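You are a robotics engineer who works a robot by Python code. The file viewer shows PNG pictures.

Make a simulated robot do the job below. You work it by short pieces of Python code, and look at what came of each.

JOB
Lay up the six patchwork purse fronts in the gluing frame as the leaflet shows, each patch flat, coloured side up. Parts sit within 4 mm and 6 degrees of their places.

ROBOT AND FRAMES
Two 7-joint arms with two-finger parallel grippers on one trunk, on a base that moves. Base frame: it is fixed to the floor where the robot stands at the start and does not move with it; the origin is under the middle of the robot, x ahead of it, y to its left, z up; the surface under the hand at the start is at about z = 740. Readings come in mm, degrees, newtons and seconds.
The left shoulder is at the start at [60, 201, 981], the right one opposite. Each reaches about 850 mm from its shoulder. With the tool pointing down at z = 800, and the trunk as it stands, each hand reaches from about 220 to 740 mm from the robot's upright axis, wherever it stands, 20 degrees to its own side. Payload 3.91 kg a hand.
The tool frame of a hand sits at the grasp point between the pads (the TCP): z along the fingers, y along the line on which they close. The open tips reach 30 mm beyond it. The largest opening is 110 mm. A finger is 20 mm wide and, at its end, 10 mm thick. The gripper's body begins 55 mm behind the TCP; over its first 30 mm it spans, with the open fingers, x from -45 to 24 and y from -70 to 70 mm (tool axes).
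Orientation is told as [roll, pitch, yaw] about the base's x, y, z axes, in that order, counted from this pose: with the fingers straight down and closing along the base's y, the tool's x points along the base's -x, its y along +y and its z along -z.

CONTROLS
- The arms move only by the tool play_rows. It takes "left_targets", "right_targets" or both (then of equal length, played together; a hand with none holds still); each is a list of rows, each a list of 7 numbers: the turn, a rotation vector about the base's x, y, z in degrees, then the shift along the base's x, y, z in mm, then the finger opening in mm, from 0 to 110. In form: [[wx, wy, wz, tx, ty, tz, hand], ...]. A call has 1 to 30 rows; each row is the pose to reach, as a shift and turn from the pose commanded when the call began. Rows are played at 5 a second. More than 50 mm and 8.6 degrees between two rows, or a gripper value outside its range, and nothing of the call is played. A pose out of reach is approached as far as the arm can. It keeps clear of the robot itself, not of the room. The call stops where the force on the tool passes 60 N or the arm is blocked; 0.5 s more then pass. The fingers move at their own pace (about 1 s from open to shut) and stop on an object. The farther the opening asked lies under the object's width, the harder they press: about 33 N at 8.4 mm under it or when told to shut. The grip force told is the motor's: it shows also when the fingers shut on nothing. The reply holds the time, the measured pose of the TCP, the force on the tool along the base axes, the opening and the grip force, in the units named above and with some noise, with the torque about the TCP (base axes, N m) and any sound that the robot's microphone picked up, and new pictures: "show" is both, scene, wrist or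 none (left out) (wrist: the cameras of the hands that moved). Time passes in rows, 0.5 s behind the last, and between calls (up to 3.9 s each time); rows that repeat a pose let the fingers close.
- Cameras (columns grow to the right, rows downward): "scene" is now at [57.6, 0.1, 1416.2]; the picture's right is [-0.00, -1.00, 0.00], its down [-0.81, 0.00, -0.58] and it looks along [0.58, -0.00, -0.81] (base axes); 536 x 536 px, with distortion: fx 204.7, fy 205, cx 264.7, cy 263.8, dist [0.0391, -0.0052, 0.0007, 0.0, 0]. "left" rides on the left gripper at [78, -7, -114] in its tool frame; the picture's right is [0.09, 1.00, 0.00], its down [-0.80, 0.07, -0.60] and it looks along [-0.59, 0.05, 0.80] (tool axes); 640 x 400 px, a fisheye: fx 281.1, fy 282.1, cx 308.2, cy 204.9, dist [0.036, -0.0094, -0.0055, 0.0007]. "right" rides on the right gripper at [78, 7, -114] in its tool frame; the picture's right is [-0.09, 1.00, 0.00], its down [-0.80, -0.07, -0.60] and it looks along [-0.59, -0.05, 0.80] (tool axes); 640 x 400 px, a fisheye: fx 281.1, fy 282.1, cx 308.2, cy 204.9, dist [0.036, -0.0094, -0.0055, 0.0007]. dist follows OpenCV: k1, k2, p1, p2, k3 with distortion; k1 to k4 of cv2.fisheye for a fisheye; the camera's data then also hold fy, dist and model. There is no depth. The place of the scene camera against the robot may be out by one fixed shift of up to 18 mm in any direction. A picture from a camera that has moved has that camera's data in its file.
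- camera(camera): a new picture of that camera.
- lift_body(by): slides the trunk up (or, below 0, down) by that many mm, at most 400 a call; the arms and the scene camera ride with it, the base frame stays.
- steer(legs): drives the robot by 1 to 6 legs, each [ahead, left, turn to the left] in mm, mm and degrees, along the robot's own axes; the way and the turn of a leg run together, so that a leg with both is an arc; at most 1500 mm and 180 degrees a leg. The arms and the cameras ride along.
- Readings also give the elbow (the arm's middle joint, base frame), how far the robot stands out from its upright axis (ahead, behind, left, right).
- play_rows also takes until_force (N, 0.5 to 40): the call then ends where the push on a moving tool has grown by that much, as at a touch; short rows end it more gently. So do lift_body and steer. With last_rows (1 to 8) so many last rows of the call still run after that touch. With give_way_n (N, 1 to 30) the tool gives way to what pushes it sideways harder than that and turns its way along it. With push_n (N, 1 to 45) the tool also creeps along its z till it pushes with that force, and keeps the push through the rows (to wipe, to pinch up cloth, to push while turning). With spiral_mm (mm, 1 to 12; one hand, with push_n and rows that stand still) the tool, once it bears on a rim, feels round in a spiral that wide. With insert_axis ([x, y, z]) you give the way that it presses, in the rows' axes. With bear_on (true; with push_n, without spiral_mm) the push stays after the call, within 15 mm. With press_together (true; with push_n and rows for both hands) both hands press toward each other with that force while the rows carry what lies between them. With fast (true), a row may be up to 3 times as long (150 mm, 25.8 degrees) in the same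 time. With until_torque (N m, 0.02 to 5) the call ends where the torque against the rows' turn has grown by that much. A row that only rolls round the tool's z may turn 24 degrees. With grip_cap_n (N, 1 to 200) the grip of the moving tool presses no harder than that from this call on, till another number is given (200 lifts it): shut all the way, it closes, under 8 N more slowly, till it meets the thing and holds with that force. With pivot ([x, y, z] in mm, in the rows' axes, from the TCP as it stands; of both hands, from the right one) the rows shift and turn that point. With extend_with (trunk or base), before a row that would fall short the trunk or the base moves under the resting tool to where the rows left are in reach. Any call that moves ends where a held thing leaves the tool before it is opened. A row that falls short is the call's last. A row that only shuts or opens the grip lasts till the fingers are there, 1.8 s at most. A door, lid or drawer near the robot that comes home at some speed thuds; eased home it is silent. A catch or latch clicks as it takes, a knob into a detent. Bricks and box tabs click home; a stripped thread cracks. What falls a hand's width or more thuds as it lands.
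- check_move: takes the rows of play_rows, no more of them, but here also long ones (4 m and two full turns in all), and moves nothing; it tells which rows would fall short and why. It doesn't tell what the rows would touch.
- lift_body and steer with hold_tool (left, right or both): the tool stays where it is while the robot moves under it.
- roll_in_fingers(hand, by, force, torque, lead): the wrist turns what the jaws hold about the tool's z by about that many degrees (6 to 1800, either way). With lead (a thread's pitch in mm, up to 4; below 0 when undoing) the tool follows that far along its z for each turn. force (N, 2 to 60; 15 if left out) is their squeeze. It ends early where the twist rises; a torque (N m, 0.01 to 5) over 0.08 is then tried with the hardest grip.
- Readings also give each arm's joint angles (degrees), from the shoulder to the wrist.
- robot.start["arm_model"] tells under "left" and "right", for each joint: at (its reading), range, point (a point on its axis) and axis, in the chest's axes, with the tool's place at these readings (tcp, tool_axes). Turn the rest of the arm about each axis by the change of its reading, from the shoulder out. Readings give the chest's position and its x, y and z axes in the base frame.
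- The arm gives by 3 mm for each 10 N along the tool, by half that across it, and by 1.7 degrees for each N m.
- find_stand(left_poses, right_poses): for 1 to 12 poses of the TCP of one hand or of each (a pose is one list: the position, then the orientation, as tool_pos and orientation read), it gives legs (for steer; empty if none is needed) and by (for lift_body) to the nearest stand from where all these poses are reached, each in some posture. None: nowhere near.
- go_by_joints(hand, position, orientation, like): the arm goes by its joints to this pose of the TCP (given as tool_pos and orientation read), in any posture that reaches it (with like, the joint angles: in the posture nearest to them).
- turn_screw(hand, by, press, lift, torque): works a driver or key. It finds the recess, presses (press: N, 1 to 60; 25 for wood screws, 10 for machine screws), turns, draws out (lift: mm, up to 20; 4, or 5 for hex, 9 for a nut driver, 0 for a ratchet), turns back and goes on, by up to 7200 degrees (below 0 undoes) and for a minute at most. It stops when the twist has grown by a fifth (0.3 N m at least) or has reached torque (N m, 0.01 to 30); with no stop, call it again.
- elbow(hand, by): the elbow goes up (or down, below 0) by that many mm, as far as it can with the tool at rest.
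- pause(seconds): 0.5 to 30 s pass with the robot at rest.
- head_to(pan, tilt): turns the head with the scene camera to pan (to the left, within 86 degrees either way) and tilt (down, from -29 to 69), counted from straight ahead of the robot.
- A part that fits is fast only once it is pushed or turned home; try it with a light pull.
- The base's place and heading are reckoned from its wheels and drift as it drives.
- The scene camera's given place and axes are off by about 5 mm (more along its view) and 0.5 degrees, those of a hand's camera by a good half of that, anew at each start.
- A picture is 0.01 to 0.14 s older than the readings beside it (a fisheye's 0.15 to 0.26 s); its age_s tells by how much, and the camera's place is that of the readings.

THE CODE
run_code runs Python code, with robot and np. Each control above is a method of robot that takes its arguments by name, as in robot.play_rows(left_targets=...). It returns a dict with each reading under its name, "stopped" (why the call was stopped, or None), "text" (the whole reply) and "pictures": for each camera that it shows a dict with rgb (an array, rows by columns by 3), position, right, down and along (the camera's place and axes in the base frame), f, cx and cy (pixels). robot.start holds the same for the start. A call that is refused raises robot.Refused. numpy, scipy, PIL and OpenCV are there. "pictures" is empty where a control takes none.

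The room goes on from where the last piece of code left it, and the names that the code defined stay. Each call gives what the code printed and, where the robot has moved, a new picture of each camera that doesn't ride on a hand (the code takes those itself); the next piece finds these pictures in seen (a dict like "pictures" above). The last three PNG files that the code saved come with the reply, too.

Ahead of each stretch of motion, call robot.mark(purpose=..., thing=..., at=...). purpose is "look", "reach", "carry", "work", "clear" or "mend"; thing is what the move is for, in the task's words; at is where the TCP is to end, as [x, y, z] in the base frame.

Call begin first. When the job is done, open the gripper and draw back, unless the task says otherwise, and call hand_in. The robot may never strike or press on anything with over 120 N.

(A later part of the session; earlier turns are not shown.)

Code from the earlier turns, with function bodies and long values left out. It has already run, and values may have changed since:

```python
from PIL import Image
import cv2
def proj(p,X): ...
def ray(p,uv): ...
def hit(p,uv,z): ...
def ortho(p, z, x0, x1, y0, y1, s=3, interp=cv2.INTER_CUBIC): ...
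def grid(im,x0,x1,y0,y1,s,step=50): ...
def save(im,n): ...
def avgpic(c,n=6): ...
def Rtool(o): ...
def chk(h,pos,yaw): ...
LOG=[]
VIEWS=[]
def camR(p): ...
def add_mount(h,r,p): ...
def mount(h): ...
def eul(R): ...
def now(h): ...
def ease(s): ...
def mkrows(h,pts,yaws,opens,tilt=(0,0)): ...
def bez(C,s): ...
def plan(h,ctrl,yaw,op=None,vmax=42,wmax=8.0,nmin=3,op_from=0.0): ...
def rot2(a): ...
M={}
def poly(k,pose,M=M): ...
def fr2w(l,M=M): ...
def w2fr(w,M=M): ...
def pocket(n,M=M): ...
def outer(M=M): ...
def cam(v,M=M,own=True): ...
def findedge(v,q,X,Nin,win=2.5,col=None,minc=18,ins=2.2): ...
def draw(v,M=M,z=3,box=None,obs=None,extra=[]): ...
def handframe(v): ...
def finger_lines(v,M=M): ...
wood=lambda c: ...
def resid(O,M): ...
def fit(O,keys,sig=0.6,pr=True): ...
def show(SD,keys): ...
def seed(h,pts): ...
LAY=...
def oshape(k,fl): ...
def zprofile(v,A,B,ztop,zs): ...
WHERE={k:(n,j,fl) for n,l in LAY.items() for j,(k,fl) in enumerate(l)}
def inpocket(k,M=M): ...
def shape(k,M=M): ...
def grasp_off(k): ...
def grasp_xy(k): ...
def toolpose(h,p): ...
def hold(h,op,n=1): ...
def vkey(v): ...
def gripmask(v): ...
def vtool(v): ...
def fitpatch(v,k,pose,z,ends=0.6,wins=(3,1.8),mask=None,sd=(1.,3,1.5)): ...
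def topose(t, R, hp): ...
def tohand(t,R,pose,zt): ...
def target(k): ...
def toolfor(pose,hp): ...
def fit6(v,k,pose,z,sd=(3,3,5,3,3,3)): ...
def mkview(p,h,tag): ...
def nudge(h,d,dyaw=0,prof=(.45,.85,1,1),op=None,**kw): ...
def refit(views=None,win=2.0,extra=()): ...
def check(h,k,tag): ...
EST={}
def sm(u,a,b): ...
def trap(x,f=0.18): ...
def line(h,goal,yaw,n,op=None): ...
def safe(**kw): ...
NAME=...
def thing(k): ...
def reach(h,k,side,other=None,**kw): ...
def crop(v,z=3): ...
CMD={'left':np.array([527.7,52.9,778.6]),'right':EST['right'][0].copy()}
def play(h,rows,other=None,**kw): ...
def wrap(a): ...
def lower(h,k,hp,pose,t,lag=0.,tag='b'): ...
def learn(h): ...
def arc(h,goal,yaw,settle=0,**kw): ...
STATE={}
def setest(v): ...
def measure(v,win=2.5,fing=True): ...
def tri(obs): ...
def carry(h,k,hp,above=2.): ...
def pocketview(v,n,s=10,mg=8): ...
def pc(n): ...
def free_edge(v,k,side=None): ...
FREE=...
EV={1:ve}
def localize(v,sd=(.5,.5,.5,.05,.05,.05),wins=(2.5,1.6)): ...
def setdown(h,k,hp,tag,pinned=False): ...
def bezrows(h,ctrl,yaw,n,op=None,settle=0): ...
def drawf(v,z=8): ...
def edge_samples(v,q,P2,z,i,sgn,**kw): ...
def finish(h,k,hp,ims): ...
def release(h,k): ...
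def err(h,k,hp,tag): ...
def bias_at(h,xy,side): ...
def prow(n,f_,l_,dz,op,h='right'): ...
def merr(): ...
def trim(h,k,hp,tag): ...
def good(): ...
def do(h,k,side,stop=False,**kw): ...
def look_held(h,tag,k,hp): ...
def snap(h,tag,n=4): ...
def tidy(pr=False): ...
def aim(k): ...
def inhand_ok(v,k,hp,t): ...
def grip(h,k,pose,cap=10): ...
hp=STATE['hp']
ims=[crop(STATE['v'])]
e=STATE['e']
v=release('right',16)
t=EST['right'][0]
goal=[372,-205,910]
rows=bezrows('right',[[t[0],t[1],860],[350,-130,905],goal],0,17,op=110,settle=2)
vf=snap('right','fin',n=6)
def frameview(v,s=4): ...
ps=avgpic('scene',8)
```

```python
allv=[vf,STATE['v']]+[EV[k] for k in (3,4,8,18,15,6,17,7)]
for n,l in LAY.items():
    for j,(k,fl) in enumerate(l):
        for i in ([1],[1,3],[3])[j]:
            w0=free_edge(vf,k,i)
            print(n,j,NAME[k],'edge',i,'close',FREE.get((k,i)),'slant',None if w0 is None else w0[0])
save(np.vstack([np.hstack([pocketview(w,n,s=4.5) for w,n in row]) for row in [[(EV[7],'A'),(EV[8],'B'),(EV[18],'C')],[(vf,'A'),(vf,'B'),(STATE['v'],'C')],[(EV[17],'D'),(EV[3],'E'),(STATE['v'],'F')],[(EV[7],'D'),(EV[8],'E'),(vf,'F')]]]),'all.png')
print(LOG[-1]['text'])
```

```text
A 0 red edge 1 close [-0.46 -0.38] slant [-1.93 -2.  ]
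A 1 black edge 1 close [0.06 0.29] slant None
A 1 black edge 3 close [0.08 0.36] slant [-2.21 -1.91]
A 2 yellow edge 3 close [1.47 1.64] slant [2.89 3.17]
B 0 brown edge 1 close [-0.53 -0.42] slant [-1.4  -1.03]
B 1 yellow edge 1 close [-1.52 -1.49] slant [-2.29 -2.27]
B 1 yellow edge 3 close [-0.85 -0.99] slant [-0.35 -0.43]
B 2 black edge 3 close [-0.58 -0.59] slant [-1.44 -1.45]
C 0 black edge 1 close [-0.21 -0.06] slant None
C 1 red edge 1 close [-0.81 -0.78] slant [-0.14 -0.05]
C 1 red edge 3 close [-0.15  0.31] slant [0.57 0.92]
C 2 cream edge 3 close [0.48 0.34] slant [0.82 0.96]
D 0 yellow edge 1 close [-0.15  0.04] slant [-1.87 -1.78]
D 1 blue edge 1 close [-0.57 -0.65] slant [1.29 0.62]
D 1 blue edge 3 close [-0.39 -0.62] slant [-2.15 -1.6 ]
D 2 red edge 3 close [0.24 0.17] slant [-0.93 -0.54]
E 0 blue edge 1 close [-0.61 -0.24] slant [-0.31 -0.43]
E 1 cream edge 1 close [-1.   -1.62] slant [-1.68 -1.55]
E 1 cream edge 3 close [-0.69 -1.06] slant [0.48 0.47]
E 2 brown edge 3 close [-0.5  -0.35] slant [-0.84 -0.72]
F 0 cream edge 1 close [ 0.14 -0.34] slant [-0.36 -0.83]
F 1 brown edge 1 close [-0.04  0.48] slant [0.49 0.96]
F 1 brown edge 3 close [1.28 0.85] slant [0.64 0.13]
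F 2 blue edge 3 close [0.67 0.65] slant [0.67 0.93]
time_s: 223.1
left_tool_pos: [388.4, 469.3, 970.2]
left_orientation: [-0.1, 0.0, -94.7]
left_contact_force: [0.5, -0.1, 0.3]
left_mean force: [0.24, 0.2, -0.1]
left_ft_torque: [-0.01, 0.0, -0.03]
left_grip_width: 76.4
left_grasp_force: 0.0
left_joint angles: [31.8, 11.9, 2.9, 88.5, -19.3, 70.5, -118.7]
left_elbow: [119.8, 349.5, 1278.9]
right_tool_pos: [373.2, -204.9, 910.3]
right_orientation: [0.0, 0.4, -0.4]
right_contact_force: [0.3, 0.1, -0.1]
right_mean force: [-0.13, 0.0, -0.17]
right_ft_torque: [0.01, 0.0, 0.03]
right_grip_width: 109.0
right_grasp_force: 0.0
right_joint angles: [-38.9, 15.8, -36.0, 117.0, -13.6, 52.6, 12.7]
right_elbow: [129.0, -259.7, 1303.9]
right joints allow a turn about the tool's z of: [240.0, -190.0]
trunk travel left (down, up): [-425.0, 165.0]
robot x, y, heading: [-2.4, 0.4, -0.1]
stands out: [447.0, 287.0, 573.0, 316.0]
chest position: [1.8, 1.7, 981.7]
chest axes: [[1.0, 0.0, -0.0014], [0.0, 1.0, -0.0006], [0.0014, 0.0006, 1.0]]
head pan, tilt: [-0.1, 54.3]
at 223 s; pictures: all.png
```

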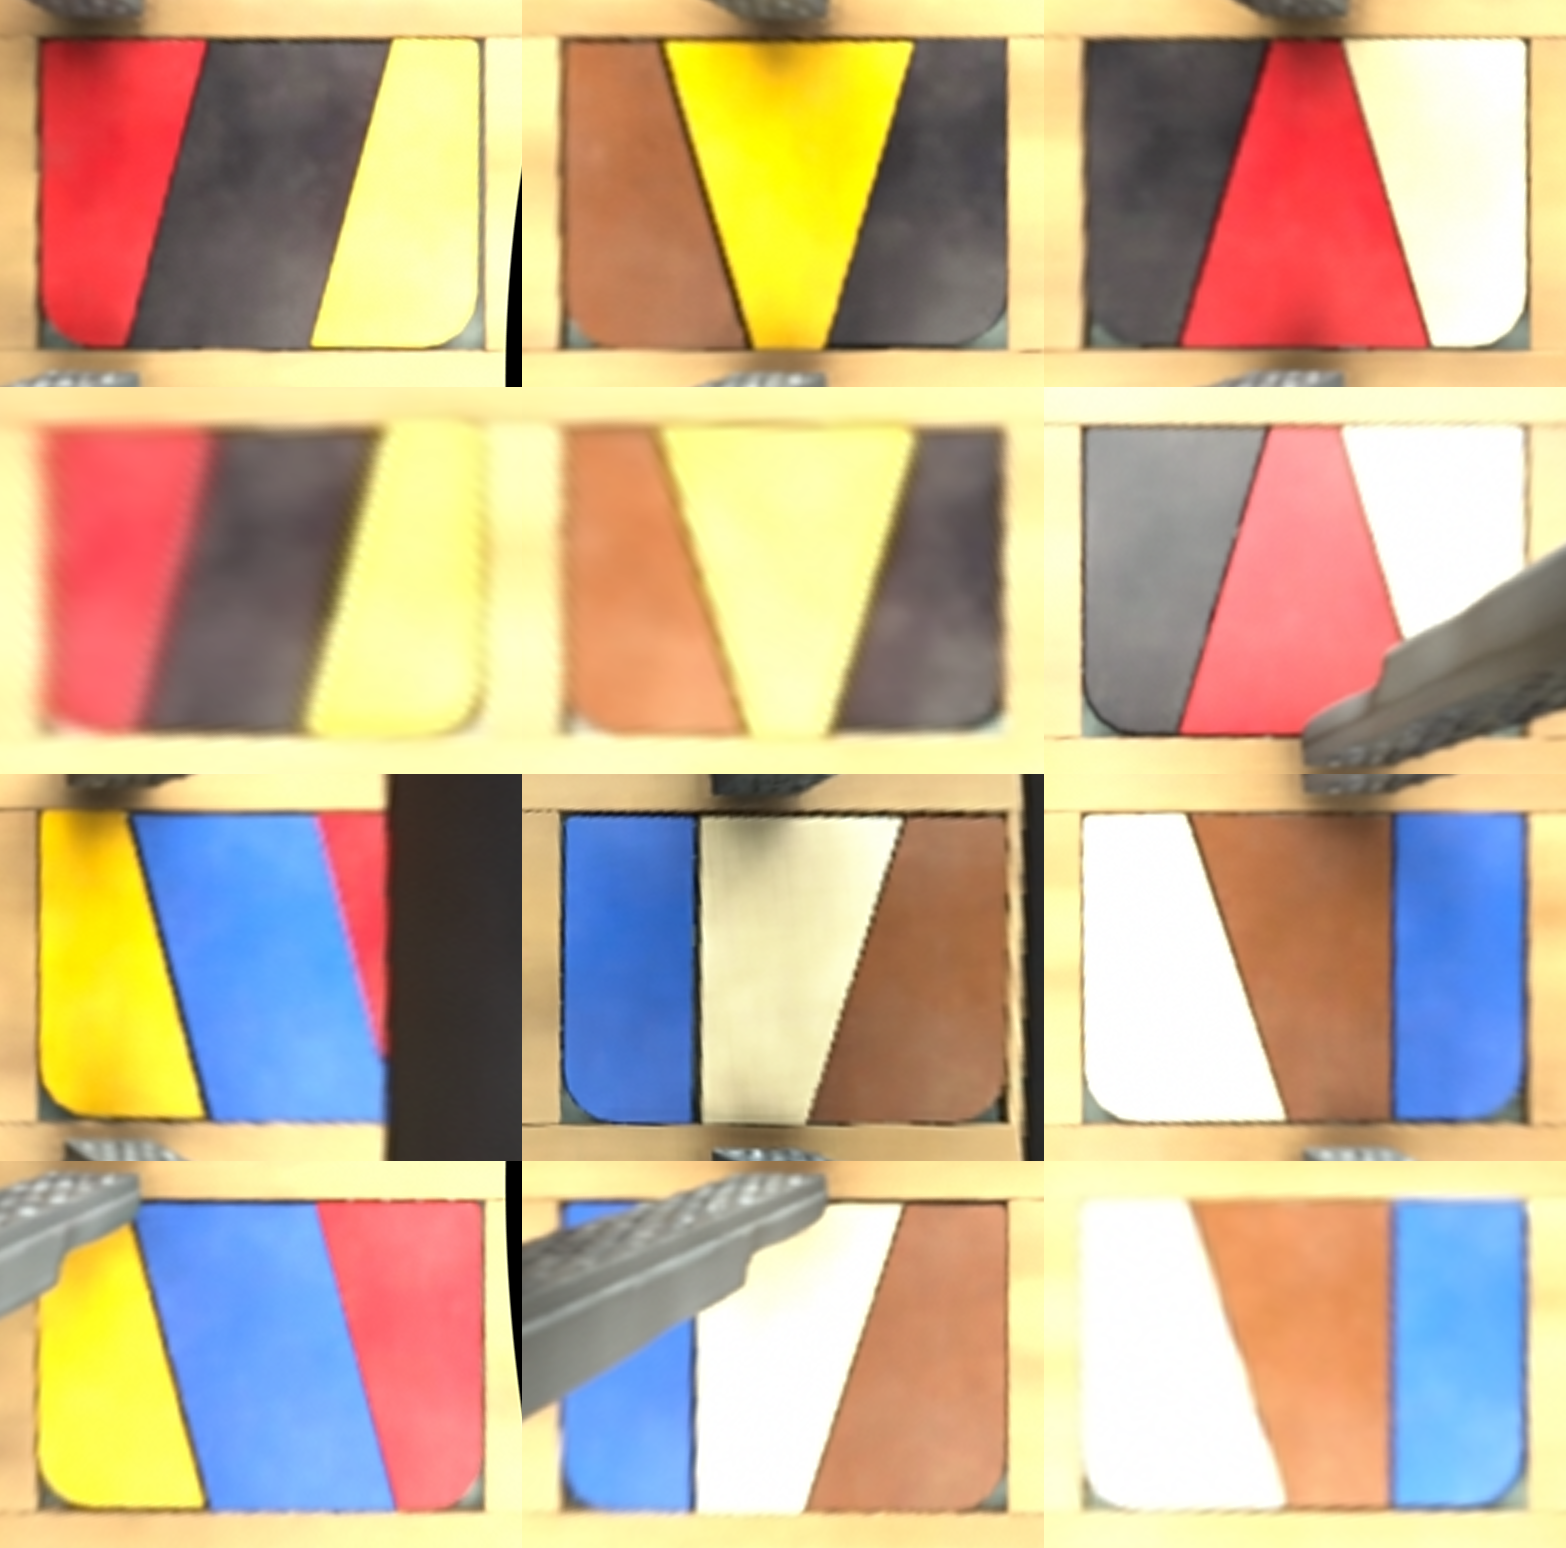

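```python
for k,i,ws in [(15,3,[EV[15],EV[7],EV[6]]),(6,3,[EV[6],EV[7],EV[17]]),(8,1,[EV[8],EV[15],EV[18]]),(8,3,[EV[8],EV[15],EV[6]]),(18,3,[EV[18],EV[16]]),(17,1,[EV[17],EV[7]])]:
    for w in ws:
        q=cam(w); ed=fr2w(inpocket(k)[[i,(i+1)%4]].mean(0)+pc(WHERE[k][0]))
        print(k,i,w['tag'],'shift if 3 mm high %.1f'%(3*(w2fr(ed)[1]-w2fr(q['position'][:2])[1])/(q['position'][2]-M['zf'][0])),free_edge(w,k,i))
```

```text
15 3 e15 shift if 3 mm high 1.9 (array([1.45, 1.65]), 33, 1.39, 'away')
15 3 e7 shift if 3 mm high 0.5 None
15 3 e6 shift if 3 mm high 1.9 (array([1.3 , 1.65]), 14, 1.17, 'away')
6 3 e6 shift if 3 mm high 1.9 (array([0.12, 0.05]), 33, 1.4, 'away')
6 3 e7 shift if 3 mm high 0.5 (array([0.67, 0.67]), 33, 1.8, 'away')
6 3 e17 shift if 3 mm high -2.8 None
8 1 e8 shift if 3 mm high 1.3 (array([-1.64, -1.57]), 33, 1.62, 'facing')
8 1 e15 shift if 3 mm high -0.3 None
8 1 e18 shift if 3 mm high 3.6 None
8 3 e8 shift if 3 mm high 2.0 (array([-0.83, -0.92]), 33, 1.35, 'away')
8 3 e15 shift if 3 mm high 0.4 (array([-0.7 , -0.79]), 33, 1.94, 'away')
8 3 e6 shift if 3 mm high 0.4 (array([-0.95, -0.89]), 33, 1.7, 'away')
18 3 e18 shift if 3 mm high 2.0 (array([-0.17,  0.32]), 33, 1.34, 'away')
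18 3 e16 shift if 3 mm high -1.1 (array([0.09, 0.51]), 33, 1.67, 'facing')
17 1 e17 shift if 3 mm high -1.9 (array([-0.36, -0.16]), 33, 1.4, 'away')
17 1 e7 shift if 3 mm high 1.3 (array([-0.12, -0.03]), 31, 1.48, 'facing')
at 223 s; pictures: none, as the robot has not moved
```

Request:
hand_in()

```text
Handed in.
```

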